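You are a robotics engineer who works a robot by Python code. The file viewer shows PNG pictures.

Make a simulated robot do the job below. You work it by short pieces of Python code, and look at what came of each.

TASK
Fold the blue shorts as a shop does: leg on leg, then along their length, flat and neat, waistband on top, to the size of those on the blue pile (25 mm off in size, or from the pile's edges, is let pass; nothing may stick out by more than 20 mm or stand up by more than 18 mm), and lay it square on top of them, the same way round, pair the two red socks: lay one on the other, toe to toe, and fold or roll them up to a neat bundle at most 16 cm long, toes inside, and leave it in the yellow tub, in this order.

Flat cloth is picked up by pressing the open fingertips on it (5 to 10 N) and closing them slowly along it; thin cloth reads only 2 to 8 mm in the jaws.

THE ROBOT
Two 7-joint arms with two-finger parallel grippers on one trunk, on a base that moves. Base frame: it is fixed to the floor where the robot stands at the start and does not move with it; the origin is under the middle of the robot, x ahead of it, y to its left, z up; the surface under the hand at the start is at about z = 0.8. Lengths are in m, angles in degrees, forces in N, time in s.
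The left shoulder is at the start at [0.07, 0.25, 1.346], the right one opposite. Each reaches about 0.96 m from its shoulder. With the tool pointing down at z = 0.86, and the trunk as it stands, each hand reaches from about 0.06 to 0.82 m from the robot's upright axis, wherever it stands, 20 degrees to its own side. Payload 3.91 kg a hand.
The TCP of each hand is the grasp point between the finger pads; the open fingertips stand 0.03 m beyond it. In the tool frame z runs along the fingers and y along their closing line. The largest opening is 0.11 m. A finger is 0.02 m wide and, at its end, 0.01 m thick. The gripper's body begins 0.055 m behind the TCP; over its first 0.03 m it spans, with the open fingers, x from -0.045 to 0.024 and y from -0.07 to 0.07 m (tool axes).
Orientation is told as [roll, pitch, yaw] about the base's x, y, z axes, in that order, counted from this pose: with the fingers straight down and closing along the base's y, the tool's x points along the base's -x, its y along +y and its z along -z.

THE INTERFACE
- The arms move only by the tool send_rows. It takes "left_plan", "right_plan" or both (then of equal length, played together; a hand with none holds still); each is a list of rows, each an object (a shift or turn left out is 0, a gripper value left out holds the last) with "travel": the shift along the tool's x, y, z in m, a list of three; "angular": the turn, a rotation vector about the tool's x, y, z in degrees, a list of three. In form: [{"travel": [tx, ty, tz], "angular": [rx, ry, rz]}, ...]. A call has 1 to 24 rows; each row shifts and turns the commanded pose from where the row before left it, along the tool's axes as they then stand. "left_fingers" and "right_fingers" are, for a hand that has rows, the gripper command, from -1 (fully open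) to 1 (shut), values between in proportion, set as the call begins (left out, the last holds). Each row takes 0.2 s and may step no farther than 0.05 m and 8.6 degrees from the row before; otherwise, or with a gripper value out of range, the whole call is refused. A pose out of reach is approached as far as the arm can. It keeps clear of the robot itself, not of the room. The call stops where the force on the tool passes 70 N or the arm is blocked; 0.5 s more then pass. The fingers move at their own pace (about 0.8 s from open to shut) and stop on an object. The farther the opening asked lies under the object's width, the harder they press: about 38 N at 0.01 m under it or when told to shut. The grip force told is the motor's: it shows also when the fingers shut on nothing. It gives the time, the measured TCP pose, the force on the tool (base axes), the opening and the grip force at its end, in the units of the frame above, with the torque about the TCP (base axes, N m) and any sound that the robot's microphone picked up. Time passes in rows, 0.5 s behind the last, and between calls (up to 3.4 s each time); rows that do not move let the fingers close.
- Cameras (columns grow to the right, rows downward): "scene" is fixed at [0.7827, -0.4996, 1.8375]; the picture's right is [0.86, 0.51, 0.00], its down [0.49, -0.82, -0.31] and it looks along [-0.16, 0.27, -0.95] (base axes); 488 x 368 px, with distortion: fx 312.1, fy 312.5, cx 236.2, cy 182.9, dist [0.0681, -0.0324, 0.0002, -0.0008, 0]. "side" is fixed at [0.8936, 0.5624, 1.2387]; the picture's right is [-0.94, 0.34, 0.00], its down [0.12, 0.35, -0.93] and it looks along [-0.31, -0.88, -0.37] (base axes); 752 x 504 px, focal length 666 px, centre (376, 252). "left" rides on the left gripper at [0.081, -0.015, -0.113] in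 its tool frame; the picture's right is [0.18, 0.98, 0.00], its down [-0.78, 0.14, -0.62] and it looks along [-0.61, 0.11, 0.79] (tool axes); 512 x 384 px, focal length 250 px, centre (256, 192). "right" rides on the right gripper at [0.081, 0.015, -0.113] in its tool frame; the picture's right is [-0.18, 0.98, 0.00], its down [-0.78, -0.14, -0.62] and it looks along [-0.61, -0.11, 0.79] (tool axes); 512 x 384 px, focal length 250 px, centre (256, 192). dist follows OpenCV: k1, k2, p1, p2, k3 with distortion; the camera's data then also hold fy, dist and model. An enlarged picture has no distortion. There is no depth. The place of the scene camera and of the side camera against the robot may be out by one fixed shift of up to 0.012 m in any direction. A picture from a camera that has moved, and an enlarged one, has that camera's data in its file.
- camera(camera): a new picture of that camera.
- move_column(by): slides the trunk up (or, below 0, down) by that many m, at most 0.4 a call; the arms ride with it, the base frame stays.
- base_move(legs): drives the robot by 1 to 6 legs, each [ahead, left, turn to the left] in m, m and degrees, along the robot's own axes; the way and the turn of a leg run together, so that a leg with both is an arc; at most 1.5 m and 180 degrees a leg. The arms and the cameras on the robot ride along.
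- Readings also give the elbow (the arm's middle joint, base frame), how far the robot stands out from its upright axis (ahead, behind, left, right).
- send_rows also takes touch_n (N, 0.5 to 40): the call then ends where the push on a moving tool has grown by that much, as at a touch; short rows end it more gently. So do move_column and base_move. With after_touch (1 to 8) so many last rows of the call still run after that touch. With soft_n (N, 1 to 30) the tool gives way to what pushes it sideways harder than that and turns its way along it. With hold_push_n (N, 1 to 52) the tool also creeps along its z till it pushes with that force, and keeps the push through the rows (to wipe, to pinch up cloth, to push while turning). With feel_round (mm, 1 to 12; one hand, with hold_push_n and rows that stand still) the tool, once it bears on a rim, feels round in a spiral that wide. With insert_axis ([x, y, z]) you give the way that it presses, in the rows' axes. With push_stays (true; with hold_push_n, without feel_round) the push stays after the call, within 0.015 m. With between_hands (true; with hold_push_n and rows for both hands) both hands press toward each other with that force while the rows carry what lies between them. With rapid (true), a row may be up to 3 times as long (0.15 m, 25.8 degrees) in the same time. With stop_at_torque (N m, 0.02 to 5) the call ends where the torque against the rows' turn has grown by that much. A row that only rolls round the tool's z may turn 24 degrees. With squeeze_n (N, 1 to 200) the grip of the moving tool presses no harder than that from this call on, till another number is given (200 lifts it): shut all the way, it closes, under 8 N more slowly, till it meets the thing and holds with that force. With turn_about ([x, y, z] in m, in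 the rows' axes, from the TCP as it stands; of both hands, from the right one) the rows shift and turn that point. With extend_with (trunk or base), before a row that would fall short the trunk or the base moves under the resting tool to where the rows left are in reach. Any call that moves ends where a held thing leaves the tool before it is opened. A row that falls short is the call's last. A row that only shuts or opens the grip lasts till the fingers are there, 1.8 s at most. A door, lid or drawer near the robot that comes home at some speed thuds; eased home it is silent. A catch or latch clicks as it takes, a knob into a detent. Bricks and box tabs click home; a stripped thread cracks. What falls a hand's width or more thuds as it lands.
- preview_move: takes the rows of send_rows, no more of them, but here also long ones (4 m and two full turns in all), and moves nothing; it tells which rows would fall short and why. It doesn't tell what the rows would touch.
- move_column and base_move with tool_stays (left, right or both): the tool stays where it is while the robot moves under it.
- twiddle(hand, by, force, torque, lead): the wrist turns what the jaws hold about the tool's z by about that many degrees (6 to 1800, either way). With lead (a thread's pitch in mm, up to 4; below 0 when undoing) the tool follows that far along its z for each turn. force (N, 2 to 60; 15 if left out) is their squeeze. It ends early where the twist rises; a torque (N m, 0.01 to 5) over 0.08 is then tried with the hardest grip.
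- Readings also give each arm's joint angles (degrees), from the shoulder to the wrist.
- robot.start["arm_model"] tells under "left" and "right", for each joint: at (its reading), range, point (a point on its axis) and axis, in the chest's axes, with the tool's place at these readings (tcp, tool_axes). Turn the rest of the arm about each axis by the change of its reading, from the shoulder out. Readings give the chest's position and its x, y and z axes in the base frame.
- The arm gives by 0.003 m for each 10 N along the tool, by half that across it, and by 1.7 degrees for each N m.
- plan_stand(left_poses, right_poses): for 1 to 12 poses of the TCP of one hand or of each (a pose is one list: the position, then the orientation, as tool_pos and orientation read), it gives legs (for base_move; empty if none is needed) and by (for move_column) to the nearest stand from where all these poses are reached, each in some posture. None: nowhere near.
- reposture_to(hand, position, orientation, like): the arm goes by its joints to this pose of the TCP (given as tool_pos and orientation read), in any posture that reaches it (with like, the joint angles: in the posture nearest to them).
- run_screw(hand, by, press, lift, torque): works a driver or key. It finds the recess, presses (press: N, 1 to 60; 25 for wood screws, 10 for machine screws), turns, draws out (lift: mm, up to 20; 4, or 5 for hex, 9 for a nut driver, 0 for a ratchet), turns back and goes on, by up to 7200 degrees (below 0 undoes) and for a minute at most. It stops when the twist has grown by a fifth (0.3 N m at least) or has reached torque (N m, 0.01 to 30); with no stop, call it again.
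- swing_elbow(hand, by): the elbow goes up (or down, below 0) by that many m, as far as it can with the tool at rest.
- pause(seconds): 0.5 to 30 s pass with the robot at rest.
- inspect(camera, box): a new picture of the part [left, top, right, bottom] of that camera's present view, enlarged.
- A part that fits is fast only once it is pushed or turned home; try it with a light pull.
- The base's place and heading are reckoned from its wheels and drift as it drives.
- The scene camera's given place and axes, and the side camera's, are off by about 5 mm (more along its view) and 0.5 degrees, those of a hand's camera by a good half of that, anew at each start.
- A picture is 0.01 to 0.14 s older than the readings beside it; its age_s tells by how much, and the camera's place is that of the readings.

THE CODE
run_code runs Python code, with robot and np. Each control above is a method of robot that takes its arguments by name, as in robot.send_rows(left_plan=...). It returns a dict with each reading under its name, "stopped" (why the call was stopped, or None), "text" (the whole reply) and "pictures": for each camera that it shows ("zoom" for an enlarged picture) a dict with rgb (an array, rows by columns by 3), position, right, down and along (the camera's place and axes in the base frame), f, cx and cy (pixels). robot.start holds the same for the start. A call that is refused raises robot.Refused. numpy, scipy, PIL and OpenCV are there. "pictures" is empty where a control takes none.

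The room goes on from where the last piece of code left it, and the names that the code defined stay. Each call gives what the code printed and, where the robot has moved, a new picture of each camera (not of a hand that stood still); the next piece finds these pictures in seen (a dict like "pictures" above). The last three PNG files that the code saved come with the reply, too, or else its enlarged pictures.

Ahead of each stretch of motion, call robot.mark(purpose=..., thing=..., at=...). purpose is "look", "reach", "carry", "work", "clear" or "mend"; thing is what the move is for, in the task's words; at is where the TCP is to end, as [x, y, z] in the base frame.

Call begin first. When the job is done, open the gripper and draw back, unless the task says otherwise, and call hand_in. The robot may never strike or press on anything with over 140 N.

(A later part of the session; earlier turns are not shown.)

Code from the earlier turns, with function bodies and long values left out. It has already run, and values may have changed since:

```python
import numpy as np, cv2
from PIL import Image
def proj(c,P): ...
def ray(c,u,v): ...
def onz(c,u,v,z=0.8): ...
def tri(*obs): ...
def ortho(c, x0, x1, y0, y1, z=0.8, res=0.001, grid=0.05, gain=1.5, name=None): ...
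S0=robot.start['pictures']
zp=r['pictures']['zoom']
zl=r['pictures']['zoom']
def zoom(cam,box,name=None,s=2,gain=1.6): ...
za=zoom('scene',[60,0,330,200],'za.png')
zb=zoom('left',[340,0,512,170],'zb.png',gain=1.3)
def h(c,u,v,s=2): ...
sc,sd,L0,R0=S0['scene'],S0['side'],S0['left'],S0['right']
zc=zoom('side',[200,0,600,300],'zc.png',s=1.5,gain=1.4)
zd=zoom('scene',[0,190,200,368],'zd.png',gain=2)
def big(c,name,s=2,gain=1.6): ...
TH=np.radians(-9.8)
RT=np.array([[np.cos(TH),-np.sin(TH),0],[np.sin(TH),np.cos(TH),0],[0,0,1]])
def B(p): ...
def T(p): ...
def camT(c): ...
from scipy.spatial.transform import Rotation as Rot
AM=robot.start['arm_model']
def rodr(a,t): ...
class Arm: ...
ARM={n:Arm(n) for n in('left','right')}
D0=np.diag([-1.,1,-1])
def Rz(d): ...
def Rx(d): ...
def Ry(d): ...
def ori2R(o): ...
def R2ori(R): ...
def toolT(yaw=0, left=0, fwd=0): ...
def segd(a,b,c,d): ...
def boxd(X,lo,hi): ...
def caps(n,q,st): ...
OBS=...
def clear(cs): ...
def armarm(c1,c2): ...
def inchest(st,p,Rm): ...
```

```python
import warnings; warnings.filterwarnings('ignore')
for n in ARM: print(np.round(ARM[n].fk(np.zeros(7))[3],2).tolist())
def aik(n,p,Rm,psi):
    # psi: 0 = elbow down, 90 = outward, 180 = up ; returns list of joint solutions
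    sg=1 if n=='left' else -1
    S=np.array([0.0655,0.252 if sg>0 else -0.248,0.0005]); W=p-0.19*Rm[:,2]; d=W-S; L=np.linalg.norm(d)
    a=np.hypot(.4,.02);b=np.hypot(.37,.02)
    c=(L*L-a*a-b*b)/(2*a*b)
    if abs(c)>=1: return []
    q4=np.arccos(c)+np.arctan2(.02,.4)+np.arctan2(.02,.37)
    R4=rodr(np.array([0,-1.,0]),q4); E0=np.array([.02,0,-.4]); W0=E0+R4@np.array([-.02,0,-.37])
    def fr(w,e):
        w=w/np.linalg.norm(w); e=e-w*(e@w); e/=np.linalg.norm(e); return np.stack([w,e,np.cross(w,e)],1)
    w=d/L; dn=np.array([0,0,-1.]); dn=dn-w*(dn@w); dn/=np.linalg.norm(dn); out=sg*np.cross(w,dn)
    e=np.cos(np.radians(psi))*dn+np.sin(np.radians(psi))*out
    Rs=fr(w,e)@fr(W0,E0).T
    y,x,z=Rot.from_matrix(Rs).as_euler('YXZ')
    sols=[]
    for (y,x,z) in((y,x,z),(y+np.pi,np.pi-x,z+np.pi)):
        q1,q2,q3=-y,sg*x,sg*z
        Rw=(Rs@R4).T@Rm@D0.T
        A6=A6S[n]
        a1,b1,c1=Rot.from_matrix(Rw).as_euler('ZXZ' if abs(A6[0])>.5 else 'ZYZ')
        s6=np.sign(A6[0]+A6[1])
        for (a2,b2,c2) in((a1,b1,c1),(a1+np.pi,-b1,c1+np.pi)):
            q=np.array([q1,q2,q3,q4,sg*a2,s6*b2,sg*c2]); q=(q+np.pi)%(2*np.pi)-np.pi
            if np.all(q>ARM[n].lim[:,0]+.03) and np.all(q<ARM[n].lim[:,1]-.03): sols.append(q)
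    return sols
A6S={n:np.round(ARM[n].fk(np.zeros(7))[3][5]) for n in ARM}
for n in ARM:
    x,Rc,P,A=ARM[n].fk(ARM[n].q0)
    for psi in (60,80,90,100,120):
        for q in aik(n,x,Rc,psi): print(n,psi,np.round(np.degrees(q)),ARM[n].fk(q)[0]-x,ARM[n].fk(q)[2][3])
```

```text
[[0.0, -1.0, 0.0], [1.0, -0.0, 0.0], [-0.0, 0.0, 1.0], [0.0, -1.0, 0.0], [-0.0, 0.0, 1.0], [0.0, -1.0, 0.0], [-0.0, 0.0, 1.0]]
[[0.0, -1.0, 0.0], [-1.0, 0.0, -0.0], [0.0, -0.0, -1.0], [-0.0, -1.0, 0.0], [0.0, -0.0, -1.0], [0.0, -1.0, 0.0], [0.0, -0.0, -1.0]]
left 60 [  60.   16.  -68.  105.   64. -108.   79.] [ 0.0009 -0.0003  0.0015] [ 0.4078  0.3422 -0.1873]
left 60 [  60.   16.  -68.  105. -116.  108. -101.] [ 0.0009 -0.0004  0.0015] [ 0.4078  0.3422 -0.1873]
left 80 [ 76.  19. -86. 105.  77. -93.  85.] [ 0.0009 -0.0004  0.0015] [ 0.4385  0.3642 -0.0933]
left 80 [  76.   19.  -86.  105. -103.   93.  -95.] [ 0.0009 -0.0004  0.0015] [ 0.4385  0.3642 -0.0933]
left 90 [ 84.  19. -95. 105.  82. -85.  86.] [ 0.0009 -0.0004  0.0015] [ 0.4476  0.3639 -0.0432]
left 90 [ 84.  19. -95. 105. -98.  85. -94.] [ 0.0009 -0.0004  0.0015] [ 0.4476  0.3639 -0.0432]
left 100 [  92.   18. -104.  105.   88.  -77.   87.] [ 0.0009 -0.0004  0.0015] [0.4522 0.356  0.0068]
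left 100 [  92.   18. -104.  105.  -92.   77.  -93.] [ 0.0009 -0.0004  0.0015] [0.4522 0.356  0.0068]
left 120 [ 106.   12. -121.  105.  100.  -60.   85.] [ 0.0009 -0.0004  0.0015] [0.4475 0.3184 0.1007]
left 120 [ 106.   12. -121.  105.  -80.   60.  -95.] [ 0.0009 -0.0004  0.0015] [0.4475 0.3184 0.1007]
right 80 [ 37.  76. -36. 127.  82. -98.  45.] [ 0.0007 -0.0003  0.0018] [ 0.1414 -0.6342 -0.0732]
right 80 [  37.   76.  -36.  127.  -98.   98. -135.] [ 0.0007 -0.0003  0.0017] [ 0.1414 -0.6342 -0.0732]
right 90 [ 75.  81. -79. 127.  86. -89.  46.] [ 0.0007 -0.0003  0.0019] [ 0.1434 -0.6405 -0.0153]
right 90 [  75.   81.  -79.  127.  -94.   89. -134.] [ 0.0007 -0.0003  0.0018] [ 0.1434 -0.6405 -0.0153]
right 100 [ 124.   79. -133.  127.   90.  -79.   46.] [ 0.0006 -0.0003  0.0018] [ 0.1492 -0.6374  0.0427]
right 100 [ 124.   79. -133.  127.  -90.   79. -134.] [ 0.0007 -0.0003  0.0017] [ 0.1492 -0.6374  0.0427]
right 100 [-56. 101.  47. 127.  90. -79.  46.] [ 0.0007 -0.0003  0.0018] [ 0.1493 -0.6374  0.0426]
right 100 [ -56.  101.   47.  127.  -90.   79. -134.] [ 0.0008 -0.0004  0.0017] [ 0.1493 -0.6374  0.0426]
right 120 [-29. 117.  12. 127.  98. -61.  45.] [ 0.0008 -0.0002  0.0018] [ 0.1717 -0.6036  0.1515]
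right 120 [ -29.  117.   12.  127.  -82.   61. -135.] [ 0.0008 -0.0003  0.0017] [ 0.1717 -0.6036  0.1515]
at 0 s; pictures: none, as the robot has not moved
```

```python
import time,itertools
def caps_fast(n,p,Rm,psi,st):
    sg=1 if n=='left' else -1
    pc,Rc=inchest(st,p,Rm)
    sols=aik(n,pc,Rc,psi)
    sols=[q for q in sols if q[5]>0]
    if not sols: return None
    if np.degrees(sols[0][3])<22: return None
    return caps(n,sols[0],st)
def chestcaps(st):
    Rs=Rz(st[2]); o=np.array([st[0],st[1],st[3]]); w=lambda p:Rs@np.array(p)+o
    return [(w([0.02,-.1,-.02]),w([0.02,.1,-.02]),0.13),(w([-.13,0,0]),w([-.13,0,-1]),0.1)]
def evalarm(n,wps,st,psis=(40,55,70,85,100,120,140)):
    out={}
    cc=chestcaps(st)
    for psi in psis:
        cs=[];m=9
        for p,Rm in wps:
            c=caps_fast(n,np.array(p),Rm,psi,st)
            if c is None: m=None;break
            cl=clear(c); cl.pop('table'); m=min(m,min(cl.values()),armarm(c[1:],cc),clear(c[:2])['table']); cs.append(c)
        if m is not None and m>0: out[psi]=(m,cs)
    return out
def evalst(task,st):
    a=evalarm('left',task['left'],st)
    if not a: return None
    b=evalarm('right',task['right'],st)
    if not b: return None
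    best=None
    for pa,(ma,ca) in a.items():
        for pb,(mb,cb) in b.items():
            if best and min(ma,mb)<best[0]: continue
            aa=min(armarm(x,y) for x,y in zip(ca,cb))
            s=min(ma,mb,aa+0.03)
            if best is None or s>best[0]: best=(s,pa,pb,ma,mb,aa)
    return best
def f1(lean_far=30,lean_near=20):
    far=[([0.925,-0.01,0.83],toolT()),([0.925,0.177,1.0],toolT(0,lean_far/2)),([0.925,0.39,0.85],toolT(0,lean_far))]
    near=[([0.50,-0.13,0.83],toolT()),([0.50,0.177,1.1],toolT(0,lean_near/2)),([0.50,0.50,0.85],toolT(0,lean_near))]
    return far,near
t=time.time()
res=[]
far,near=f1(25,10)
for nm,task in(('Lfar',{'left':far,'right':near}),('Rfar',{'left':near,'right':far})):
    for st in itertools.product((0.06,0.15,0.24,0.32),(-0.05,0.05,0.12,0.2),(-40,-25,-10,10,25,40),(1.2,1.35)):
        r=evalst(task,st)
        if r: res.append((round(r[0],3),nm,st,np.round(r[1:],3).tolist()))
res.sort(reverse=True)
for r in res[:25]: print(r)
print(time.time()-t)
```

```text
4.710626602172852
at 0 s; pictures: none, as the robot has not moved
```

```python
def search(tasks,grid,top=15):
    res=[]
    for nm,task in tasks:
        for st in itertools.product(*grid):
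            r=evalst(task,st)
            if r: res.append((round(float(r[0]),3),nm,st,np.round(r[1:],3).tolist()))
    res.sort(reverse=True)
    for r in res[:top]: print(r)
    return res
st=(0.28,0.1,-20,1.3)
for n,w in(('left',far),('right',near)):
    for p,Rm in w:
        pc,Rc=inchest(st,p,Rm)
        for psi in (55,85,120):
            s=aik(n,pc,Rc,psi); 
            if s:
                c=caps(n,s[0],st); print(n,p,psi,[np.round(np.degrees(q)).tolist() for q in s],{k:round(v,2) for k,v in clear(c).items()},round(armarm(c[1:],chestcaps(st)),2))
            else: print(n,p,psi,None)
```

```text
left [0.925, -0.01, 0.83] 55 [[48.0, 17.0, -60.0, 69.0, 48.0, -88.0, 62.0], [48.0, 17.0, -60.0, 69.0, -132.0, 88.0, -118.0]] {'Lshelf': np.float64(0.16), 'Rshelf': np.float64(0.51), 'wall': np.float64(0.09), 'table': np.float64(0.07)} 0.3
left [0.925, -0.01, 0.83] 85 [[65.0, 21.0, -91.0, 69.0, 71.0, -73.0, 71.0], [65.0, 21.0, -91.0, 69.0, -109.0, 73.0, -109.0]] {'Lshelf': np.float64(0.16), 'Rshelf': np.float64(0.51), 'wall': np.float64(0.09), 'table': np.float64(0.07)} 0.31
left [0.925, -0.01, 0.83] 120 [[83.0, 15.0, -126.0, 69.0, 98.0, -52.0, 73.0], [83.0, 15.0, -126.0, 69.0, -82.0, 52.0, -107.0]] {'Lshelf': np.float64(0.16), 'Rshelf': np.float64(0.51), 'wall': np.float64(0.09), 'table': np.float64(0.07)} 0.31
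left [0.925, 0.177, 1.0] 55 [[39.0, 44.0, -35.0, 101.0, 65.0, -98.0, 56.0], [39.0, 44.0, -35.0, 101.0, -115.0, 98.0, -124.0]] {'Lshelf': np.float64(0.11), 'Rshelf': np.float64(0.71), 'wall': np.float64(0.09), 'table': np.float64(0.22)} 0.34
left [0.925, 0.177, 1.0] 85 [[68.0, 56.0, -77.0, 101.0, 82.0, -75.0, 63.0], [68.0, 56.0, -77.0, 101.0, -98.0, 75.0, -117.0]] {'Lshelf': np.float64(0.1), 'Rshelf': np.float64(0.71), 'wall': np.float64(0.09), 'table': np.float64(0.23)} 0.35
left [0.925, 0.177, 1.0] 120 [[109.0, 49.0, -135.0, 101.0, 105.0, -47.0, 61.0], [109.0, 49.0, -135.0, 101.0, -75.0, 47.0, -119.0]] {'Lshelf': np.float64(0.12), 'Rshelf': np.float64(0.71), 'wall': np.float64(0.09), 'table': np.float64(0.23)} 0.35
left [0.925, 0.39, 0.85] 55 [[5.0, 46.0, -1.0, 86.0, 70.0, -84.0, 17.0], [5.0, 46.0, -1.0, 86.0, -110.0, 84.0, -163.0]] {'Lshelf': np.float64(0.03), 'Rshelf': np.float64(0.83), 'wall': np.float64(0.09), 'table': np.float64(0.06)} 0.33
left [0.925, 0.39, 0.85] 85 [[15.0, 65.0, -33.0, 86.0, 91.0, -63.0, 21.0], [15.0, 65.0, -33.0, 86.0, -89.0, 63.0, -159.0]] {'Lshelf': np.float64(0.03), 'Rshelf': np.float64(0.83), 'wall': np.float64(0.09), 'table': np.float64(0.06)} 0.36
left [0.925, 0.39, 0.85] 120 [[78.0, 72.0, -118.0, 86.0, 121.0, -39.0, 12.0], [78.0, 72.0, -118.0, 86.0, -59.0, 39.0, -168.0]] {'Lshelf': np.float64(0.06), 'Rshelf': np.float64(0.83), 'wall': np.float64(0.09), 'table': np.float64(0.06)} 0.37
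right [0.5, -0.13, 0.83] 55 [[21.0, 41.0, -71.0, 128.0, 33.0, -94.0, 56.0], [21.0, 41.0, -71.0, 128.0, -147.0, 94.0, -124.0]] {'Lshelf': np.float64(0.58), 'Rshelf': np.float64(0.09), 'wall': np.float64(0.51), 'table': np.float64(0.07)} 0.19
right [0.5, -0.13, 0.83] 85 [[56.0, 41.0, -109.0, 128.0, 42.0, -77.0, 78.0], [56.0, 41.0, -109.0, 128.0, -138.0, 77.0, -102.0]] {'Lshelf': np.float64(0.58), 'Rshelf': np.float64(0.04), 'wall': np.float64(0.51), 'table': np.float64(0.07)} 0.19
right [0.5, -0.13, 0.83] 120 [[84.0, 23.0, -143.0, 128.0, 44.0, -54.0, 104.0], [84.0, 23.0, -143.0, 128.0, -136.0, 54.0, -76.0]] {'Lshelf': np.float64(0.58), 'Rshelf': np.float64(0.1), 'wall': np.float64(0.45), 'table': np.float64(0.07)} 0.19
right [0.5, 0.177, 1.1] 55 None
right [0.5, 0.177, 1.1] 85 [[85.0, -19.0, -90.0, 119.0, 89.0, -98.0, 118.0], [85.0, -19.0, -90.0, 119.0, -91.0, 98.0, -62.0]] {'Lshelf': np.float64(0.27), 'Rshelf': np.float64(0.36), 'wall': np.float64(0.35), 'table': np.float64(0.34)} -0.05
right [0.5, 0.177, 1.1] 120 None
right [0.5, 0.5, 0.85] 55 None
right [0.5, 0.5, 0.85] 85 None
right [0.5, 0.5, 0.85] 120 None
at 0 s; pictures: none, as the robot has not moved
```

```python
t=time.time()
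def f1(c,lean_far=30,lean_near=30):
    far=[([0.925,-0.01,0.83],toolT()),([0.925,c-0.03,0.98],toolT(0,0)),([0.925,c+0.20,0.85],toolT(0,lean_far))]
    near=[([0.50,-0.13,0.83],toolT()),([0.50,c-0.05,1.08],toolT(0,0)),([0.50,c+0.32,0.85],toolT(0,lean_near))]
    return far,near
for c in (0.0,0.06):
    far,near=f1(c,25,25)
    print('c',c)
    search((('Lfar',{'left':far,'right':near}),('Rfar',{'left':near,'right':far})),((0.06,0.13,0.2,0.27),(-0.15,-0.08,0,0.08,0.15,0.22),(-30,-15,0,15,30,45),(1.2,1.33)),8)
print(time.time()-t)
def tr(lean=25,vl=0.76,vr=0.545,endlean=0):
    return {k:[([0.66,v,1.12],toolT(yw,0,lean)),([0.8,v,0.98],toolT(yw,0,lean/2)),([0.935,v,0.86],toolT(yw,0,endlean))] for k,v,yw in(('left',vl,-90),('right',vr,90))}
print('transport')
search((('tr',tr()),),((0.2,0.27,0.33,0.38),(0,0.07,0.14,0.2,0.26),(0,10,20,30,40,50),(1.2,1.3,1.4)),12);
print(time.time()-t)
```

```text
c 0.0
c 0.06
14.239370584487915
transport
16.930528163909912
at 0 s; pictures: none, as the robot has not moved
```

```python
def evalarm(n,wps,st,psis=(25,40,55,70,85,100,120,140)):
    out={}
    cc=chestcaps(st)
    for psi in psis:
        cs=[];m=9
        for p,Rm in wps:
            c=caps_fast(n,np.array(p),Rm,psi,st)
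            if c is None: m=None;break
            cl=clear(c); cl.pop('table'); m=min(m,min(cl.values()),armarm(c[1:],cc),clear(c[:2])['table']); cs.append(c)
        if m is not None and m>-0.06: out[psi]=(m,cs)
    return out
def wp(task,i): return {k:[v[i]] for k,v in task.items()}
far,near=f1(0.03,25,25)
G=((0.06,0.15,0.24,0.32),(-0.15,-0.05,0.05,0.15,0.25),(-30,-15,0,15,30,45),(1.25,1.38))
for nm,task in(('Lfar',{'left':far,'right':near}),('Rfar',{'left':near,'right':far})):
    for i in range(3):
        print(nm,i); search(((nm,wp(task,i)),),G,5)
for i in range(3):
    print('tr',i); search((('tr',wp(tr(),i)),),((0.2,0.27,0.33,0.38),(0,0.07,0.14,0.2,0.26),(0,10,20,30,40,50),(1.2,1.3,1.4)),5)
```

```text
Lfar 0
(0.09, 'Lfar', (0.32, 0.15, -30, 1.25), [120.0, 40.0, 0.09, 0.114, 0.28])
(0.09, 'Lfar', (0.32, 0.05, -30, 1.25), [120.0, 120.0, 0.09, 0.106, 0.28])
(0.09, 'Lfar', (0.24, 0.15, -30, 1.25), [140.0, 40.0, 0.09, 0.111, 0.28])
(0.09, 'Lfar', (0.24, 0.05, -30, 1.25), [120.0, 40.0, 0.09, 0.094, 0.28])
(0.09, 'Lfar', (0.24, -0.05, -30, 1.25), [55.0, 120.0, 0.09, 0.11, 0.229])
Lfar 1
(0.09, 'Lfar', (0.24, 0.15, -30, 1.38), [140.0, 70.0, 0.09, 0.11, 0.237])
(0.09, 'Lfar', (0.15, 0.15, -15, 1.25), [140.0, 70.0, 0.09, 0.123, 0.167])
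(0.09, 'Lfar', (0.15, 0.15, -30, 1.38), [140.0, 55.0, 0.09, 0.175, 0.201])
(0.09, 'Lfar', (0.15, 0.15, -30, 1.25), [140.0, 70.0, 0.09, 0.133, 0.198])
(0.09, 'Lfar', (0.15, 0.05, -15, 1.25), [140.0, 70.0, 0.09, 0.097, 0.147])
Lfar 2
(0.057, 'Lfar', (0.32, 0.05, 30, 1.25), [100.0, 85.0, 0.076, 0.057, 0.027])
(0.053, 'Lfar', (0.15, 0.15, 0, 1.25), [120.0, 70.0, 0.053, 0.057, 0.055])
(0.044, 'Lfar', (0.24, 0.15, 0, 1.38), [120.0, 40.0, 0.044, 0.058, 0.162])
(0.036, 'Lfar', (0.32, 0.15, 15, 1.25), [140.0, 70.0, 0.036, 0.057, 0.108])
(0.035, 'Lfar', (0.32, 0.15, 15, 1.38), [40.0, 40.0, 0.035, 0.057, 0.008])
Rfar 0
(0.09, 'Rfar', (0.32, 0.15, -30, 1.25), [55.0, 120.0, 0.12, 0.09, 0.082])
(0.089, 'Rfar', (0.32, 0.15, -15, 1.38), [25.0, 120.0, 0.094, 0.089, 0.172])
(0.089, 'Rfar', (0.32, 0.15, -15, 1.25), [55.0, 140.0, 0.094, 0.089, 0.127])
(0.089, 'Rfar', (0.32, 0.05, 30, 1.38), [25.0, 100.0, 0.101, 0.089, 0.217])
(0.089, 'Rfar', (0.32, 0.05, 15, 1.38), [25.0, 100.0, 0.134, 0.089, 0.208])
Rfar 1
(0.09, 'Rfar', (0.15, -0.15, 45, 1.25), [70.0, 120.0, 0.094, 0.09, 0.151])
(0.09, 'Rfar', (0.15, -0.15, 30, 1.25), [70.0, 140.0, 0.113, 0.09, 0.157])
(0.09, 'Rfar', (0.15, -0.15, 15, 1.25), [70.0, 140.0, 0.112, 0.09, 0.129])
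(0.09, 'Rfar', (0.06, -0.05, 30, 1.25), [70.0, 140.0, 0.148, 0.09, 0.067])
(0.09, 'Rfar', (0.06, -0.15, 45, 1.25), [70.0, 120.0, 0.166, 0.09, 0.129])
Rfar 2
(0.057, 'Rfar', (0.32, -0.05, 45, 1.38), [25.0, 40.0, 0.057, 0.089, 0.278])
(0.057, 'Rfar', (0.24, -0.05, 45, 1.38), [25.0, 40.0, 0.057, 0.089, 0.278])
(0.039, 'Rfar', (0.24, 0.05, 45, 1.25), [25.0, 70.0, 0.039, 0.089, 0.278])
(0.035, 'Rfar', (0.15, 0.05, 45, 1.25), [25.0, 40.0, 0.035, 0.089, 0.265])
(0.027, 'Rfar', (0.24, 0.05, 30, 1.25), [25.0, 55.0, 0.027, 0.089, 0.278])
tr 0
(-0.044, 'tr', (0.38, 0, 50, 1.4), [140.0, 25.0, -0.044, 0.166, 0.061])
(-0.055, 'tr', (0.38, 0, 50, 1.2), [140.0, 55.0, -0.055, 0.166, 0.056])
(-0.055, 'tr', (0.33, 0, 40, 1.4), [140.0, 140.0, -0.055, 0.167, 0.071])
(-0.057, 'tr', (0.38, 0, 50, 1.3), [140.0, 40.0, -0.057, 0.166, 0.062])
tr 1
(-0.039, 'tr', (0.38, 0.07, 30, 1.4), [140.0, 55.0, -0.039, 0.173, 0.093])
(-0.041, 'tr', (0.33, 0.07, 30, 1.3), [25.0, 40.0, -0.041, 0.173, 0.077])
(-0.051, 'tr', (0.38, 0.07, 40, 1.2), [140.0, 70.0, -0.051, 0.125, 0.085])
(-0.056, 'tr', (0.33, 0.07, 30, 1.2), [140.0, 40.0, -0.056, 0.174, 0.089])
(-0.059, 'tr', (0.38, 0.14, 50, 1.3), [140.0, 40.0, -0.059, 0.144, 0.09])
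tr 2
(-0.03, 'tr', (0.38, 0.14, 20, 1.2), [25.0, 85.0, -0.03, 0.054, 0.092])
(-0.031, 'tr', (0.38, 0.14, 30, 1.2), [25.0, 25.0, -0.031, 0.054, 0.087])
(-0.057, 'tr', (0.38, 0.2, 20, 1.3), [140.0, 25.0, -0.057, 0.054, 0.105])
at 0 s; pictures: none, as the robot has not moved
```

```python
def f1(c,ll,bf,fn,yl=180):
    far=[([0.925,-0.01,0.825],toolT(yl,0,-bf)),([0.925,c-0.08,0.96],toolT(yl,0,-bf)),([0.925,c+0.20,0.84],toolT(yl,ll,-bf))]
    near=[([0.50,-0.13,0.825],toolT(0,0,fn)),([0.50,c-0.12,1.06],toolT(0,0,fn)),([0.50,c+0.1,1.0],toolT(0,ll/2,fn)),([0.50,c+0.32,0.84],toolT(0,ll,fn))]
    far.insert(2,([0.925,c+0.06,0.93],toolT(yl,ll/2,-bf)))
    return {'left':far,'right':near}
def evalarm(n,wps,st,psis=(55,70,85,100,120)):
    out={}
    cc=chestcaps(st)
    for psi in psis:
        cs=[];m=9
        for p,Rm in wps[::-1]:
            c=caps_fast(n,np.array(p),Rm,psi,st)
            if c is None: m=None;break
            cl=clear(c); cl.pop('table'); m=min(m,min(cl.values()),armarm(c[1:],cc),clear(c[:2])['table']); cs.append(c)
        if m is not None and m>-0.06: out[psi]=(m,cs)
    return out
t=time.time()
for c in (-0.05,0.0,0.05):
    tasks=[((c,ll,bf,fn),f1(c,ll,bf,fn)) for ll in (20,) for bf in (0,30) for fn in (0,25)]
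    search(tasks,((0.08,0.14,0.2,0.26),(0.03,0.08,0.13,0.18),(-15,-7,0,8),(1.22,1.32)),8); print()
print(time.time()-t)
```

```text
(0.054, (-0.05, 20, 30, 25), (0.26, 0.18, -15, 1.32), [120.0, 85.0, 0.054, 0.061, 0.123])
(0.048, (-0.05, 20, 30, 25), (0.26, 0.18, -15, 1.22), [120.0, 85.0, 0.048, 0.056, 0.119])
(0.047, (-0.05, 20, 30, 25), (0.2, 0.18, -15, 1.32), [120.0, 85.0, 0.047, 0.074, 0.11])
(0.047, (-0.05, 20, 30, 0), (0.2, 0.18, -15, 1.32), [120.0, 70.0, 0.047, 0.081, 0.167])
(0.038, (-0.05, 20, 30, 25), (0.2, 0.18, -15, 1.22), [120.0, 85.0, 0.038, 0.069, 0.111])
(0.038, (-0.05, 20, 30, 0), (0.2, 0.18, -15, 1.22), [120.0, 85.0, 0.038, 0.052, 0.11])
(0.034, (-0.05, 20, 30, 25), (0.2, 0.13, -7, 1.22), [100.0, 100.0, 0.037, 0.034, 0.07])
(0.033, (-0.05, 20, 0, 25), (0.26, 0.18, -15, 1.22), [120.0, 85.0, 0.033, 0.056, 0.135])

(0.026, (0.0, 20, 30, 25), (0.26, 0.18, -7, 1.32), [120.0, 85.0, 0.026, 0.071, 0.107])
(0.02, (0.0, 20, 30, 25), (0.26, 0.18, -7, 1.22), [120.0, 85.0, 0.02, 0.05, 0.103])
(0.012, (0.0, 20, 30, 25), (0.2, 0.18, -7, 1.22), [120.0, 85.0, 0.012, 0.08, 0.094])
(0.009, (0.0, 20, 30, 25), (0.2, 0.13, 0, 1.22), [100.0, 85.0, 0.009, 0.052, 0.046])


26.290080070495605
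at 0 s; pictures: none, as the robot has not moved
```

```python
def sub(task,idx): return {k:[v[i] for i in idx] for k,v in task.items()}
def evalarm(n,wps,st,psis=(55,70,85,100)):
    out={}
    cc=chestcaps(st)
    for psi in psis:
        cs=[];m=9
        for p,Rm in wps[::-1]:
            c=caps_fast(n,np.array(p),Rm,psi,st)
            if c is None: m=None;break
            cl=clear(c); cl.pop('table'); m=min(m,min(cl.values()),armarm(c[1:],cc),clear(c[:2])['table']); cs.append(c)
        if m is not None and m>-0.06: out[psi]=(m,cs)
    return out
t=time.time()
for c in (-0.02,0.03):
    tasks=[((c,ll,bf,fn),sub(f1(c,ll,bf,fn),[2,3])) for ll in (15,) for bf in (0,15) for fn in (0,25)]
    search(tasks,((0.14,0.2,0.26,0.32),(0.03,0.08,0.13,0.18),(-15,-7,0,8,16),(1.24,1.34)),10); print()
print(time.time()-t)
```

```text
(0.065, (-0.02, 15, 15, 25), (0.32, 0.13, -7, 1.34), [100.0, 55.0, 0.065, 0.071, 0.151])
(0.065, (-0.02, 15, 15, 25), (0.32, 0.08, 16, 1.34), [100.0, 55.0, 0.065, 0.072, 0.097])
(0.065, (-0.02, 15, 15, 25), (0.32, 0.08, 8, 1.34), [100.0, 55.0, 0.065, 0.072, 0.116])
(0.065, (-0.02, 15, 15, 25), (0.32, 0.08, 0, 1.34), [100.0, 55.0, 0.065, 0.07, 0.132])
(0.065, (-0.02, 15, 15, 25), (0.32, 0.03, 16, 1.34), [100.0, 55.0, 0.065, 0.081, 0.089])
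(0.065, (-0.02, 15, 15, 25), (0.32, 0.03, 8, 1.34), [100.0, 55.0, 0.065, 0.076, 0.106])
(0.065, (-0.02, 15, 15, 25), (0.26, 0.08, 16, 1.34), [100.0, 55.0, 0.065, 0.11, 0.069])
(0.065, (-0.02, 15, 15, 25), (0.26, 0.08, 8, 1.34), [100.0, 55.0, 0.065, 0.111, 0.088])
(0.065, (-0.02, 15, 15, 25), (0.26, 0.08, 0, 1.34), [100.0, 55.0, 0.065, 0.11, 0.104])
(0.065, (-0.02, 15, 15, 25), (0.26, 0.03, 16, 1.34), [100.0, 55.0, 0.065, 0.12, 0.063])

(0.065, (0.03, 15, 15, 25), (0.26, 0.03, 16, 1.34), [100.0, 55.0, 0.065, 0.103, 0.056])
(0.065, (0.03, 15, 15, 25), (0.2, 0.08, 8, 1.34), [100.0, 55.0, 0.065, 0.103, 0.053])
(0.065, (0.03, 15, 15, 0), (0.2, 0.08, 16, 1.34), [100.0, 70.0, 0.065, 0.086, 0.039])
(0.065, (0.03, 15, 15, 0), (0.14, 0.13, 0, 1.34), [100.0, 70.0, 0.065, 0.086, 0.061])
(0.058, (0.03, 15, 15, 25), (0.26, 0.08, 16, 1.34), [100.0, 55.0, 0.058, 0.103, 0.063])
(0.058, (0.03, 15, 15, 0), (0.26, 0.08, 16, 1.34), [100.0, 70.0, 0.058, 0.081, 0.09])
(0.056, (0.03, 15, 15, 25), (0.32, 0.08, 8, 1.34), [100.0, 55.0, 0.056, 0.076, 0.106])
(0.056, (0.03, 15, 15, 25), (0.26, 0.03, 16, 1.24), [100.0, 55.0, 0.056, 0.079, 0.037])
(0.055, (0.03, 15, 15, 0), (0.2, 0.08, 16, 1.24), [100.0, 70.0, 0.057, 0.08, 0.025])
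(0.051, (0.03, 15, 15, 25), (0.32, 0.08, 16, 1.34), [100.0, 55.0, 0.051, 0.081, 0.089])

20.20110321044922
at 0 s; pictures: none, as the robot has not moved
```

```python
def ranges(task,st):
    print('stand',st)
    for n in task:
        for p,Rm in task[n]:
            pc,Rc=inchest(st,p,Rm); o=[]
            for psi in range(30,141,10):
                s=[q for q in aik(n,pc,Rc,psi) if q[5]>0]
                if s:
                    c=caps(n,s[0],st); cl=clear(c); 
                    m=min(cl['Lshelf'],cl['Rshelf'],armarm(c[1:],chestcaps(st)))
                    o.append((psi,m,s[0]))
            if not o: print(' ',n,np.round(p,2),'none'); continue
            mid=min(o,key=lambda a:abs(a[0]-75))
            print(' ',n,np.round(p,2),'psi',o[0][0],o[-1][0],'min clr %.2f'%min(a[1] for a in o if a[0]<=110),'q@%d'%mid[0],np.round(np.degrees(mid[2])).astype(int).tolist())
for st in ((0.22,0.08,0,1.32),(0.26,0.08,0,1.36),(0.2,0.12,-3,1.32)):
    ranges(f1(-0.02,15,15,20,0),st)
    ranges({'left':f1(-0.02,15,15,20,180)['left']},st)
```

```text
stand (0.22, 0.08, 0, 1.32)
  left [ 0.92 -0.01  0.82] psi 40 130 min clr 0.14 q@70 [60, -12, -84, 33, -128, 62, -128]
  left [ 0.92 -0.1   0.96] psi 60 100 min clr 0.14 q@70 [71, -20, -81, 31, -125, 73, -126]
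  left [0.92 0.04 0.93] psi 30 140 min clr 0.13 q@70 [65, 6, -79, 62, -125, 71, -123]
  left [0.92 0.18 0.84] psi 30 140 min clr 0.06 q@70 [54, 21, -74, 65, -120, 57, -136]
  right [ 0.5  -0.13  0.82] psi 40 120 min clr 0.05 q@70 [23, 49, -68, 119, -123, 91, -116]
  right [ 0.5  -0.14  1.06] psi 70 130 min clr 0.02 q@70 [44, 55, -57, 142, -91, 108, -98]
  right [0.5  0.08 1.  ] psi 60 140 min clr 0.12 q@70 [62, 16, -89, 121, -96, 100, -73]
  right [0.5  0.3  0.84] psi 30 70 min clr 0.15 q@70 [54, -20, -104, 68, -101, 91, -84]
stand (0.22, 0.08, 0, 1.32)
  left [ 0.92 -0.01  0.82] psi 40 130 min clr 0.14 q@70 [60, -12, -84, 33, -128, 62, 52]
  left [ 0.92 -0.1   0.96] psi 60 100 min clr 0.14 q@70 [71, -20, -81, 31, -125, 73, 54]
  left [0.92 0.04 0.93] psi 30 140 min clr 0.13 q@70 [65, 6, -79, 62, -125, 71, 57]
  left [0.92 0.18 0.84] psi 30 140 min clr 0.06 q@70 [54, 21, -74, 65, -120, 57, 44]
stand (0.26, 0.08, 0, 1.36)
  left [ 0.92 -0.01  0.82] psi 40 130 min clr 0.14 q@70 [56, -8, -87, 40, -132, 62, -122]
  left [ 0.92 -0.1   0.96] psi 40 120 min clr 0.14 q@70 [66, -16, -84, 42, -128, 74, -118]
  left [0.92 0.04 0.93] psi 30 140 min clr 0.12 q@70 [60, 8, -81, 68, -128, 69, -117]
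  left [0.92 0.18 0.84] psi 30 130 min clr 0.07 q@70 [50, 23, -75, 69, -125, 54, -132]
  right [ 0.5  -0.13  0.82] psi 30 120 min clr 0.06 q@70 [18, 49, -71, 118, -129, 86, -115]
  right [ 0.5  -0.14  1.06] none
  right [0.5  0.08 1.  ] psi 50 140 min clr 0.12 q@70 [59, 15, -95, 123, -101, 95, -69]
  right [0.5  0.3  0.84] psi 30 70 min clr 0.15 q@70 [50, -21, -109, 67, -102, 87, -82]
stand (0.26, 0.08, 0, 1.36)
  left [ 0.92 -0.01  0.82] psi 40 130 min clr 0.14 q@70 [56, -8, -87, 40, -132, 62, 58]
  left [ 0.92 -0.1   0.96] psi 40 120 min clr 0.14 q@70 [66, -16, -84, 42, -128, 74, 62]
  left [0.92 0.04 0.93] psi 30 140 min clr 0.12 q@70 [60, 8, -81, 68, -128, 69, 63]
  left [0.92 0.18 0.84] psi 30 130 min clr 0.07 q@70 [50, 23, -75, 69, -125, 54, 48]
stand (0.2, 0.12, -3, 1.32)
  left [ 0.92 -0.01  0.82] none
  left [ 0.92 -0.1   0.96] none
  left [0.92 0.04 0.93] psi 30 140 min clr 0.10 q@70 [66, 3, -79, 55, -124, 69, -123]
  left [0.92 0.18 0.84] psi 30 140 min clr 0.05 q@70 [55, 19, -74, 61, -120, 56, -134]
  right [ 0.5  -0.13  0.82] psi 50 120 min clr 0.08 q@70 [22, 49, -63, 116, -122, 94, -124]
  right [ 0.5  -0.14  1.06] psi 70 130 min clr 0.03 q@70 [43, 56, -53, 137, -91, 111, -108]
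  right [0.5  0.08 1.  ] psi 60 140 min clr 0.14 q@70 [61, 20, -87, 121, -96, 103, -80]
  right [0.5  0.3  0.84] psi 40 90 min clr 0.15 q@70 [54, -16, -103, 72, -102, 93, -87]
stand (0.2, 0.12, -3, 1.32)
  left [ 0.92 -0.01  0.82] none
  left [ 0.92 -0.1   0.96] none
  left [0.92 0.04 0.93] psi 30 140 min clr 0.10 q@70 [66, 3, -79, 55, -124, 69, 57]
  left [0.92 0.18 0.84] psi 30 140 min clr 0.05 q@70 [55, 19, -74, 61, -120, 56, 46]
at 0 s; pictures: none, as the robot has not moved
```

```python
from scipy.interpolate import PchipInterpolator
from scipy.spatial.transform import Slerp
ST=dict(robot.start)
def upd(r):
    global ST
    for k,v in r.items():
        if k not in('pictures',): ST[k]=v
    return r
def pose(n):   # table frame
    return T(ST[n+'_tool_pos']),RT.T@ori2R(ST[n+'_orientation'])
def stance():
    c=T(ST['chest position']); return (c[0],c[1],ST['robot x, y, heading'][2]-np.degrees(TH),c[2])
def path(n,wps,N,ease=True,knots=None):
    p0,R0=pose(n); P=np.array([p0]+[np.array(w[0],float) for w in wps]); Rs=[R0]+[w[1] for w in wps]
    rr=Rot.from_matrix(np.array(Rs))
    if knots is None:
        d=np.maximum(np.linalg.norm(np.diff(P,axis=0),axis=1)/0.05,np.degrees((rr[1:]*rr[:-1].inv()).magnitude())/8.6)+1e-6
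        knots=np.r_[0,np.cumsum(d)]
    knots=np.array(knots,float)/knots[-1]
    s=np.linspace(0,1,N+1)
    if ease:
        w=np.minimum(1,np.minimum(np.arange(N)+.7,N-np.arange(N)-.3)/2.2); s=np.r_[0,np.cumsum(w)]/w.sum(); s[-1]=1
    X=PchipInterpolator(knots,P)(s); Q=Slerp(knots,rr)(s).as_matrix()
    return list(zip(X,Q))
def rows(pth):
    return [{'travel':(Ra.T@(b-a)).tolist(),'angular':np.degrees(Rot.from_matrix(Ra.T@Rb).as_rotvec()).tolist()} for (a,Ra),(b,Rb) in zip(pth[:-1],pth[1:])]
def sim(paths,st=None,q0=None,every=4):
    st=st or stance(); q={n:(q0[n] if q0 else np.radians(ST[n+'_joint angles'])) for n in ARM}
    N=len(next(iter(paths.values())))
    for i in range(N):
        o='%2d'%i; cs={}
        for n in ARM:
            e=0
            if n in paths: q[n],e=ARM[n].ik(*inchest(st,*paths[n][i]),q[n])
            cs[n]=caps(n,q[n],st); cl=clear(cs[n])
            o+=' | %s e%.3f el%s shelf %.2f q%s'%(n[0],e,np.round(cs[n][0][1],2),min(cl['Lshelf'],cl['Rshelf']),np.round(np.degrees(q[n])).astype(int))
        if i%every==0 or i==N-1: print(o,'aa %.2f'%armarm(cs['left'],cs['right']))
    return q
def show(r=None):
    if r is not None and r.get('stopped'): print('STOPPED',r['stopped'])
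    print('t',ST['time'],'stance',np.round(stance(),3))
    for n in ARM:
        p,R=pose(n); print(n,p,'ori',np.round(R2ori(R),1),'F',ST[n+'_contact_force'],'w',ST[n+'_grip_width'],'g',ST[n+'_gripper_force'],'elbow',np.round(T(ST[n+'_elbow']),3),ST[n+'_joint angles'])
def fing(w): return float(np.clip(1-2*w/0.11,-1,1))
def send(paths,quiet=False,**kw):
    a={n+'_plan':rows(p) for n,p in paths.items()}
    r=upd(robot.send_rows(**a,**kw))
    if not quiet or r.get('stopped'): show(r)
    return r
def preview(paths):
    a={n+'_plan':rows(p) for n,p in paths.items()}
    for n,p in a.items(): print(n,'max step %.3f m %.1f deg'%(max(np.linalg.norm(r['travel']) for r in p),max(np.linalg.norm(r['angular']) for r in p)))
    print(robot.preview_move(**a)['text'])
def mark(purpose,thing,p): robot.mark(purpose=purpose,thing=thing,at=[float(x) for x in B(p)])
show()
Rl=Rz(95)@Ry(-62)@D0
wl=np.array([0.68,0.17,1.26])
pl=path('left',[(wl+0.19*Rl[:,2],Rl)],17)
pr=path('right',[([0.44,-0.20,1.10],toolT(5,0,3)),([0.33,-0.12,1.0],toolT(0,0,10))],17)
sim({'left':pl,'right':pr},every=2); preview({'left':pl,'right':pr})
```

```text
t 0.0 stance [ 0.005 -0.001  9.8    1.346]
left [0.4921 0.0799 1.0713] ori [0.2 0.5 9.7] F [0.0, 0.0, 0.0] w 0.11 g 0.0 elbow [0.376 0.433 1.26 ] [76.9, 19.3, -87.6, 104.6, -102.2, 91.3, -95.1]
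right [ 0.484  -0.3165  1.123 ] ori [-0.1  0.5  9.9] F [0.0, 0.0, 0.0] w 0.11 g 0.0 elbow [ 0.25  -0.597  1.247] [29.0, 73.3, -26.9, 127.2, -99.8, 101.5, -136.0]
 0 | l e0.000 el[0.38 0.43 1.26] shelf 0.04 q[  77   19  -88  104 -102   91  -96] | r e0.000 el[ 0.25 -0.6   1.25] shelf -0.06 q[  29   73  -27  126 -100  101 -137] aa 0.24
 2 | l e0.000 el[0.38 0.44 1.27] shelf 0.03 q[  78   20  -89  104 -104   93  -91] | r e0.000 el[ 0.27 -0.58  1.23] shelf -0.06 q[  31   69  -29  128 -101  105 -132] aa 0.23
 4 | l e0.000 el[0.38 0.44 1.29] shelf 0.03 q[  81   20  -91  103 -108   98  -82] | r e0.000 el[ 0.29 -0.56  1.2 ] shelf -0.04 q[  34   62  -32  130 -103  109 -124] aa 0.21
 6 | l e0.000 el[0.38 0.44 1.31] shelf 0.03 q[  84   20  -93  101 -112  103  -75] | r e0.000 el[ 0.31 -0.53  1.17] shelf -0.01 q[  35   57  -35  132 -105  112 -117] aa 0.18
 8 | l e0.000 el[0.38 0.44 1.32] shelf 0.03 q[  86   20  -95   97 -115  107  -69] | r e0.000 el[ 0.32 -0.51  1.15] shelf 0.01 q[  35   53  -38  133 -106  113 -111] aa 0.18
10 | l e0.000 el[0.39 0.44 1.33] shelf 0.03 q[  88   19  -97   92 -119  112  -63] | r e0.000 el[ 0.33 -0.5   1.13] shelf 0.02 q[  35   50  -41  135 -108  114 -106] aa 0.20
12 | l e0.000 el[0.39 0.43 1.35] shelf 0.04 q[  91   18 -103   86 -119  114  -57] | r e0.000 el[ 0.32 -0.48  1.12] shelf 0.04 q[  33   47  -45  136 -111  114 -101] aa 0.23
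14 | l e0.000 el[0.4  0.41 1.38] shelf 0.06 q[  96   15 -111   78 -116  114  -50] | r e0.000 el[ 0.31 -0.47  1.1 ] shelf 0.05 q[  29   44  -48  137 -115  113  -98] aa 0.27
16 | l e0.000 el[0.4  0.38 1.39] shelf 0.09 q[  98   11 -119   69 -113  114  -46] | r e0.000 el[ 0.3  -0.47  1.08] shelf 0.05 q[  26   43  -52  137 -120  111  -96] aa 0.31
17 | l e0.000 el[0.41 0.38 1.39] shelf 0.09 q[  98   10 -120   67 -113  114  -45] | r e0.000 el[ 0.29 -0.47  1.08] shelf 0.05 q[  25   43  -52  137 -120  111  -95] aa 0.32
left_plan max step 0.021 m 6.7 deg
right_plan max step 0.022 m 1.0 deg
every row is in reach
at 0 s; pictures: scene, side
```

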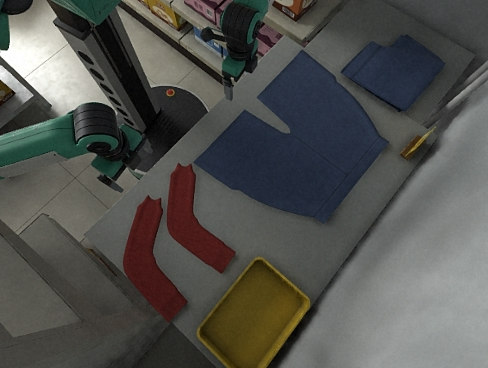

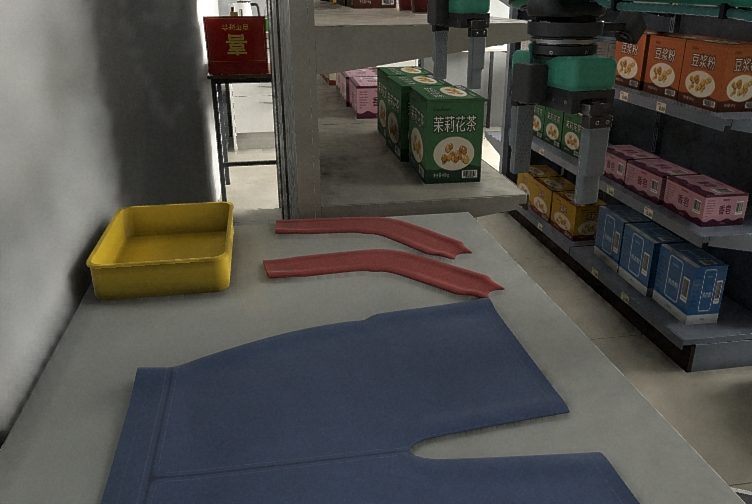

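```python
Rl=Rz(88)@Ry(-60)@D0
wl=np.array([0.70,0.20,1.24])
pl=path('left',[(wl+0.19*Rl[:,2],Rl)],17)
pr=path('right',[([0.48,-0.16,1.125],toolT(8,0,0)),([0.335,-0.08,0.99],toolT(0,0,0))],17)
sim({'left':pl,'right':pr},every=2); preview({'left':pl,'right':pr})
```

```text
0 | l e0.000 el[0.38 0.43 1.26] shelf 0.04 q[  77   19  -88  104 -102   91  -96] | r e0.000 el[ 0.25 -0.6   1.25] shelf -0.06 q[  29   73  -27  126 -100  101 -137] aa 0.24
 2 | l e0.000 el[0.38 0.44 1.27] shelf 0.03 q[  78   20  -89  103 -105   93  -92] | r e0.000 el[ 0.28 -0.57  1.22] shelf -0.05 q[  33   67  -30  127 -102  106 -132] aa 0.23
 4 | l e0.000 el[0.38 0.45 1.29] shelf 0.02 q[  81   21  -91  102 -109   96  -85] | r e0.000 el[ 0.32 -0.53  1.18] shelf -0.01 q[  39   57  -34  128 -105  113 -124] aa 0.19
 6 | l e0.000 el[0.38 0.45 1.3 ] shelf 0.02 q[  83   22  -93   99 -113  100  -79] | r e0.000 el[ 0.36 -0.5   1.17] shelf 0.02 q[  44   51  -41  128 -106  114 -117] aa 0.16
 8 | l e0.000 el[0.38 0.45 1.31] shelf 0.02 q[  85   22  -95   95 -118  103  -74] | r e0.000 el[ 0.38 -0.48  1.17] shelf 0.04 q[  48   47  -46  127 -106  114 -111] aa 0.16
10 | l e0.000 el[0.38 0.45 1.32] shelf 0.02 q[  86   21  -97   90 -122  106  -69] | r e0.000 el[ 0.38 -0.46  1.16] shelf 0.06 q[  47   44  -49  129 -109  114 -106] aa 0.17
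12 | l e0.000 el[0.38 0.44 1.33] shelf 0.03 q[  87   20 -100   83 -126  109  -65] | r e0.000 el[ 0.38 -0.44  1.13] shelf 0.08 q[  44   41  -53  132 -114  113  -99] aa 0.21
14 | l e0.000 el[0.39 0.42 1.33] shelf 0.05 q[  88   17 -102   74 -130  111  -61] | r e0.000 el[ 0.36 -0.43  1.1 ] shelf 0.09 q[  39   39  -58  135 -122  111  -94] aa 0.27
16 | l e0.000 el[0.4  0.4  1.33] shelf 0.07 q[  88   14 -104   63 -134  111  -59] | r e0.000 el[ 0.33 -0.43  1.08] shelf 0.09 q[  33   38  -64  137 -130  109  -89] aa 0.33
17 | l e0.000 el[0.4  0.4  1.33] shelf 0.07 q[  88   14 -104   61 -134  111  -59] | r e0.000 el[ 0.33 -0.44  1.08] shelf 0.08 q[  32   39  -65  137 -132  108  -89] aa 0.34
left_plan max step 0.024 m 6.3 deg
right_plan max step 0.033 m 0.9 deg
every row is in reach
at 0 s; pictures: scene, side
```

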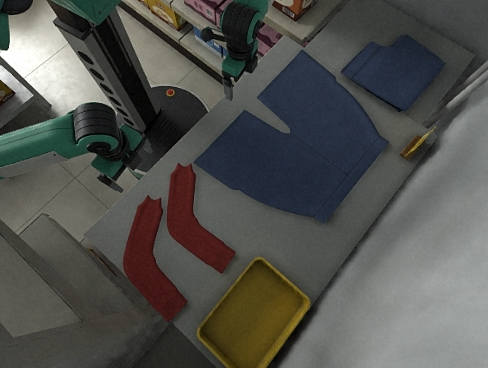

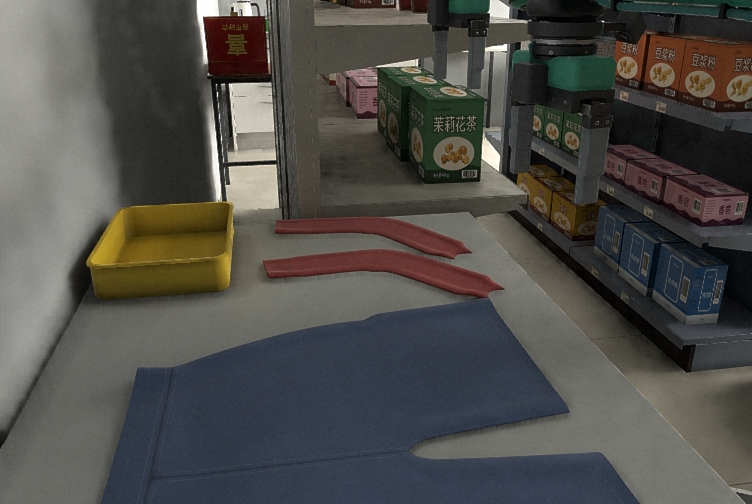

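```python
pl=path('left',[(wl+0.19*Rl[:,2],Rl)],20)
pr=path('right',[([0.50,-0.23,1.185],toolT(8,0,3)),([0.48,-0.12,1.16],toolT(5,0,3)),([0.335,-0.07,0.99],toolT(0,0,0))],20)
sim({'left':pl,'right':pr},every=2)
```

```text
0 | l e0.000 el[0.38 0.43 1.26] shelf 0.04 q[  77   19  -88  104 -102   91  -96] | r e0.000 el[ 0.25 -0.6   1.25] shelf -0.06 q[  29   73  -27  126 -100  101 -137] aa 0.24
 2 | l e0.000 el[0.38 0.44 1.27] shelf 0.03 q[  78   20  -89  103 -104   93  -92] | r e0.000 el[ 0.28 -0.58  1.23] shelf -0.06 q[  35   68  -28  126  -99  109 -133] aa 0.24
 4 | l e0.000 el[0.38 0.44 1.28] shelf 0.03 q[  80   21  -90  102 -108   95  -87] | r e0.000 el[ 0.33 -0.55  1.23] shelf -0.03 q[  48   62  -36  124  -95  114 -126] aa 0.22
 6 | l e0.000 el[0.38 0.45 1.3 ] shelf 0.02 q[  82   22  -92  101 -112   98  -81] | r e0.000 el[ 0.37 -0.52  1.23] shelf -0.00 q[  56   57  -45  124  -93  114 -118] aa 0.19
 8 | l e0.000 el[0.38 0.45 1.31] shelf 0.02 q[  84   22  -93   98 -115  101  -77] | r e0.000 el[ 0.4  -0.48  1.22] shelf 0.04 q[  60   49  -50  124  -95  114 -109] aa 0.15
10 | l e0.000 el[0.38 0.45 1.31] shelf 0.02 q[  85   22  -95   94 -119  104  -72] | r e0.000 el[ 0.42 -0.45  1.21] shelf 0.07 q[  59   44  -53  125  -97  114 -103] aa 0.13
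12 | l e0.000 el[0.38 0.45 1.32] shelf 0.02 q[  86   21  -97   89 -123  106  -69] | r e0.000 el[ 0.42 -0.44  1.19] shelf 0.08 q[  57   42  -56  127 -101  112  -98] aa 0.15
14 | l e0.000 el[0.38 0.44 1.33] shelf 0.03 q[  87   20  -99   83 -126  109  -65] | r e0.000 el[ 0.41 -0.43  1.17] shelf 0.09 q[  54   41  -59  130 -106  111  -94] aa 0.19
16 | l e0.000 el[0.39 0.43 1.33] shelf 0.04 q[  88   18 -101   76 -129  110  -62] | r e0.000 el[ 0.4  -0.43  1.15] shelf 0.09 q[  49   40  -63  133 -113  108  -89] aa 0.24
18 | l e0.000 el[0.4  0.41 1.33] shelf 0.06 q[  88   16 -103   67 -132  111  -60] | r e0.000 el[ 0.38 -0.43  1.12] shelf 0.09 q[  43   39  -69  136 -123  106  -85] aa 0.30
20 | l e0.000 el[0.4  0.4  1.33] shelf 0.07 q[  88   14 -104   61 -134  111  -59] | r e0.000 el[ 0.36 -0.43  1.1 ] shelf 0.09 q[  40   39  -73  136 -129  104  -84] aa 0.33
at 0 s; pictures: none, as the robot has not moved
```

```python
pr=path('right',[([0.50,-0.24,1.21],toolT(8,0,3)),([0.48,-0.13,1.18],toolT(5,0,3)),([0.335,-0.07,0.99],toolT(0,0,0))],20)
mark('look','room under the table and beside the blue pile',pr[-1][0])
r=send({'left':pl,'right':pr})
print(r['text'])
```

```text
t 5.0 stance [0.006 0.    9.8   1.343]
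left [0.705  0.3656 1.1453] ori [ -0.1 -59.8  88.2] F [0.9, 0.1, 0.1] w 0.11 g 0.2 elbow [0.403 0.395 1.363] [94.2, 12.9, -115.4, 63.0, -122.6, 107.1, -53.8]
right [ 0.3349 -0.0688  0.9902] ori [0.3 0.1 0.2] F [0.1, 0.0, 0.2] w 0.11 g 0.1 elbow [ 0.417 -0.43   1.173] [57.7, 40.5, -91.2, 137.5, -123.2, 92.8, -74.1]
time: 5.0
left_tool_pos: [0.7569, 0.2403, 1.1453]
left_orientation: [-0.1, -59.8, 78.4]
left_contact_force: [0.9, 0.1, 0.1]
left_ft_torque: [-0.03, 0.07, 0.11]
left_grip_width: 0.11
left_gripper_force: 0.2
left_joint angles: [94.2, 12.9, -115.4, 63.0, -122.6, 107.1, -53.8]
left_elbow: [0.464, 0.3209, 1.3632]
right_tool_pos: [0.3183, -0.1248, 0.9902]
right_orientation: [0.3, 0.1, -9.6]
right_contact_force: [0.1, 0.0, 0.2]
right_ft_torque: [0.01, 0.01, 0.01]
right_grip_width: 0.11
right_gripper_force: 0.1
right_joint angles: [57.7, 40.5, -91.2, 137.5, -123.2, 92.8, -74.1]
right_elbow: [0.3381, -0.4948, 1.1731]
left joints allow a turn about the tool's z of: [120.0, -230.0]
right joints allow a turn about the tool's z of: [260.0, -130.0]
trunk travel left (down, up): [-0.781, 0.159]
robot x, y, heading: [-0.0018, -0.0005, -0.0]
stands out: [0.83, 0.29, 0.41, 0.57]
chest position: [0.0058, -0.0006, 1.3431]
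chest axes: [[1.0, 0.0, -0.0041], [0.0, 1.0, 0.0005], [0.0041, -0.0005, 1.0]]
at 5 s; pictures: scene, right, left, side
```

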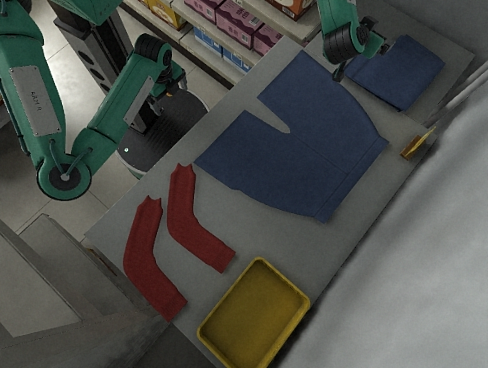

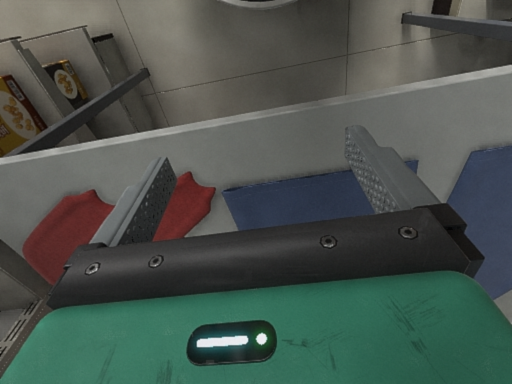

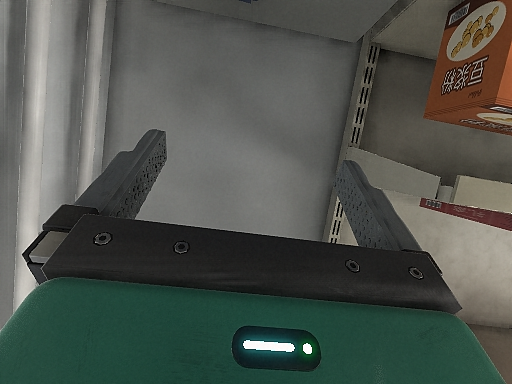

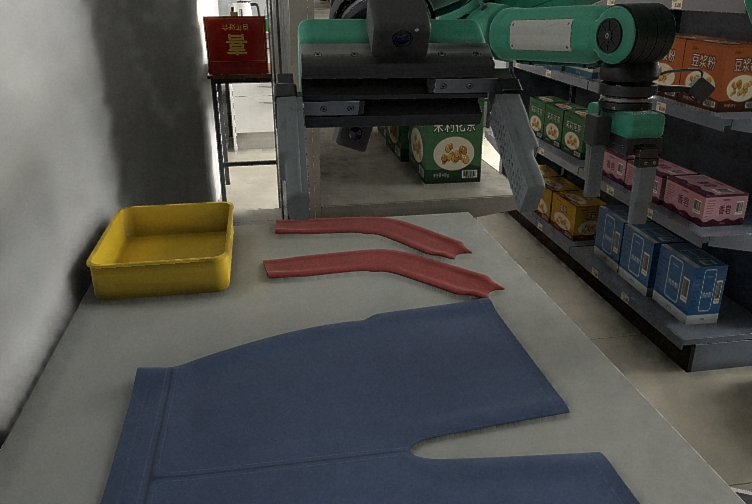

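```python
R1=camT(seen['right']); L1=camT(seen['left']); SC=camT(sc); SD=camT(sd)
print('legs',onz(R1,147,73,0),onz(R1,404,18,0))
z1=zoom('left',[312,0,512,340]); 
Image.fromarray(np.clip(cv2.resize(z1['rgb'][::-1,::-1],None,fx=2,fy=2,interpolation=cv2.INTER_CUBIC)*1.8,0,255).astype(np.uint8)).save('z1.png')
print(z1['rgb'].shape)
def onplane(c,u,v,ax,val):
    d=ray(c,u,v); return c['position']+d*(val-c['position'][ax])/d[ax]
for px in [(370,42),(415,0),(350,148),(440,180),(440,197),(512,215),(420,200),(425,118),(447,10),(500,103),(512,328)]:
    print(px,onplane(L1,*px,0,0.45),onplane(L1,*px,0,0.37))
print(L1['position'])
big(seen['right'],'r1.png',2,1.8)
```

```text
legs [ 0.4141 -0.5289  0.    ] [0.4054 0.4681 0.    ]
(384, 512, 3)
(370, 42) [0.45   0.8563 0.8131] [0.37   1.0469 0.7165]
(415, 0) [0.45   0.6993 0.8099] [0.37   0.8423 0.7124]
(350, 148) [0.45   0.849  1.0676] [0.37   1.0375 1.0481]
(440, 180) [0.45   0.5443 1.1211] [0.37   0.6404 1.1178]
(440, 197) [0.45   0.5374 1.1431] [0.37   0.6314 1.1465]
(512, 215) [0.45   0.448  1.1464] [0.37   0.515  1.1508]
(420, 200) [0.45   0.5713 1.153 ] [0.37   0.6756 1.1594]
(425, 118) [0.45   0.6014 1.0315] [0.37   0.7149 1.0011]
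(447, 10) [0.45   0.6086 0.8758] [0.37   0.7242 0.7981]
(500, 103) [0.45   0.4902 1.0327] [0.37   0.57   1.0026]
(512, 328) [0.45   0.4216 1.246 ] [0.37   0.4806 1.2806]
[0.714  0.2271 1.1319]
at 5 s; pictures: z1.png, r1.png
```

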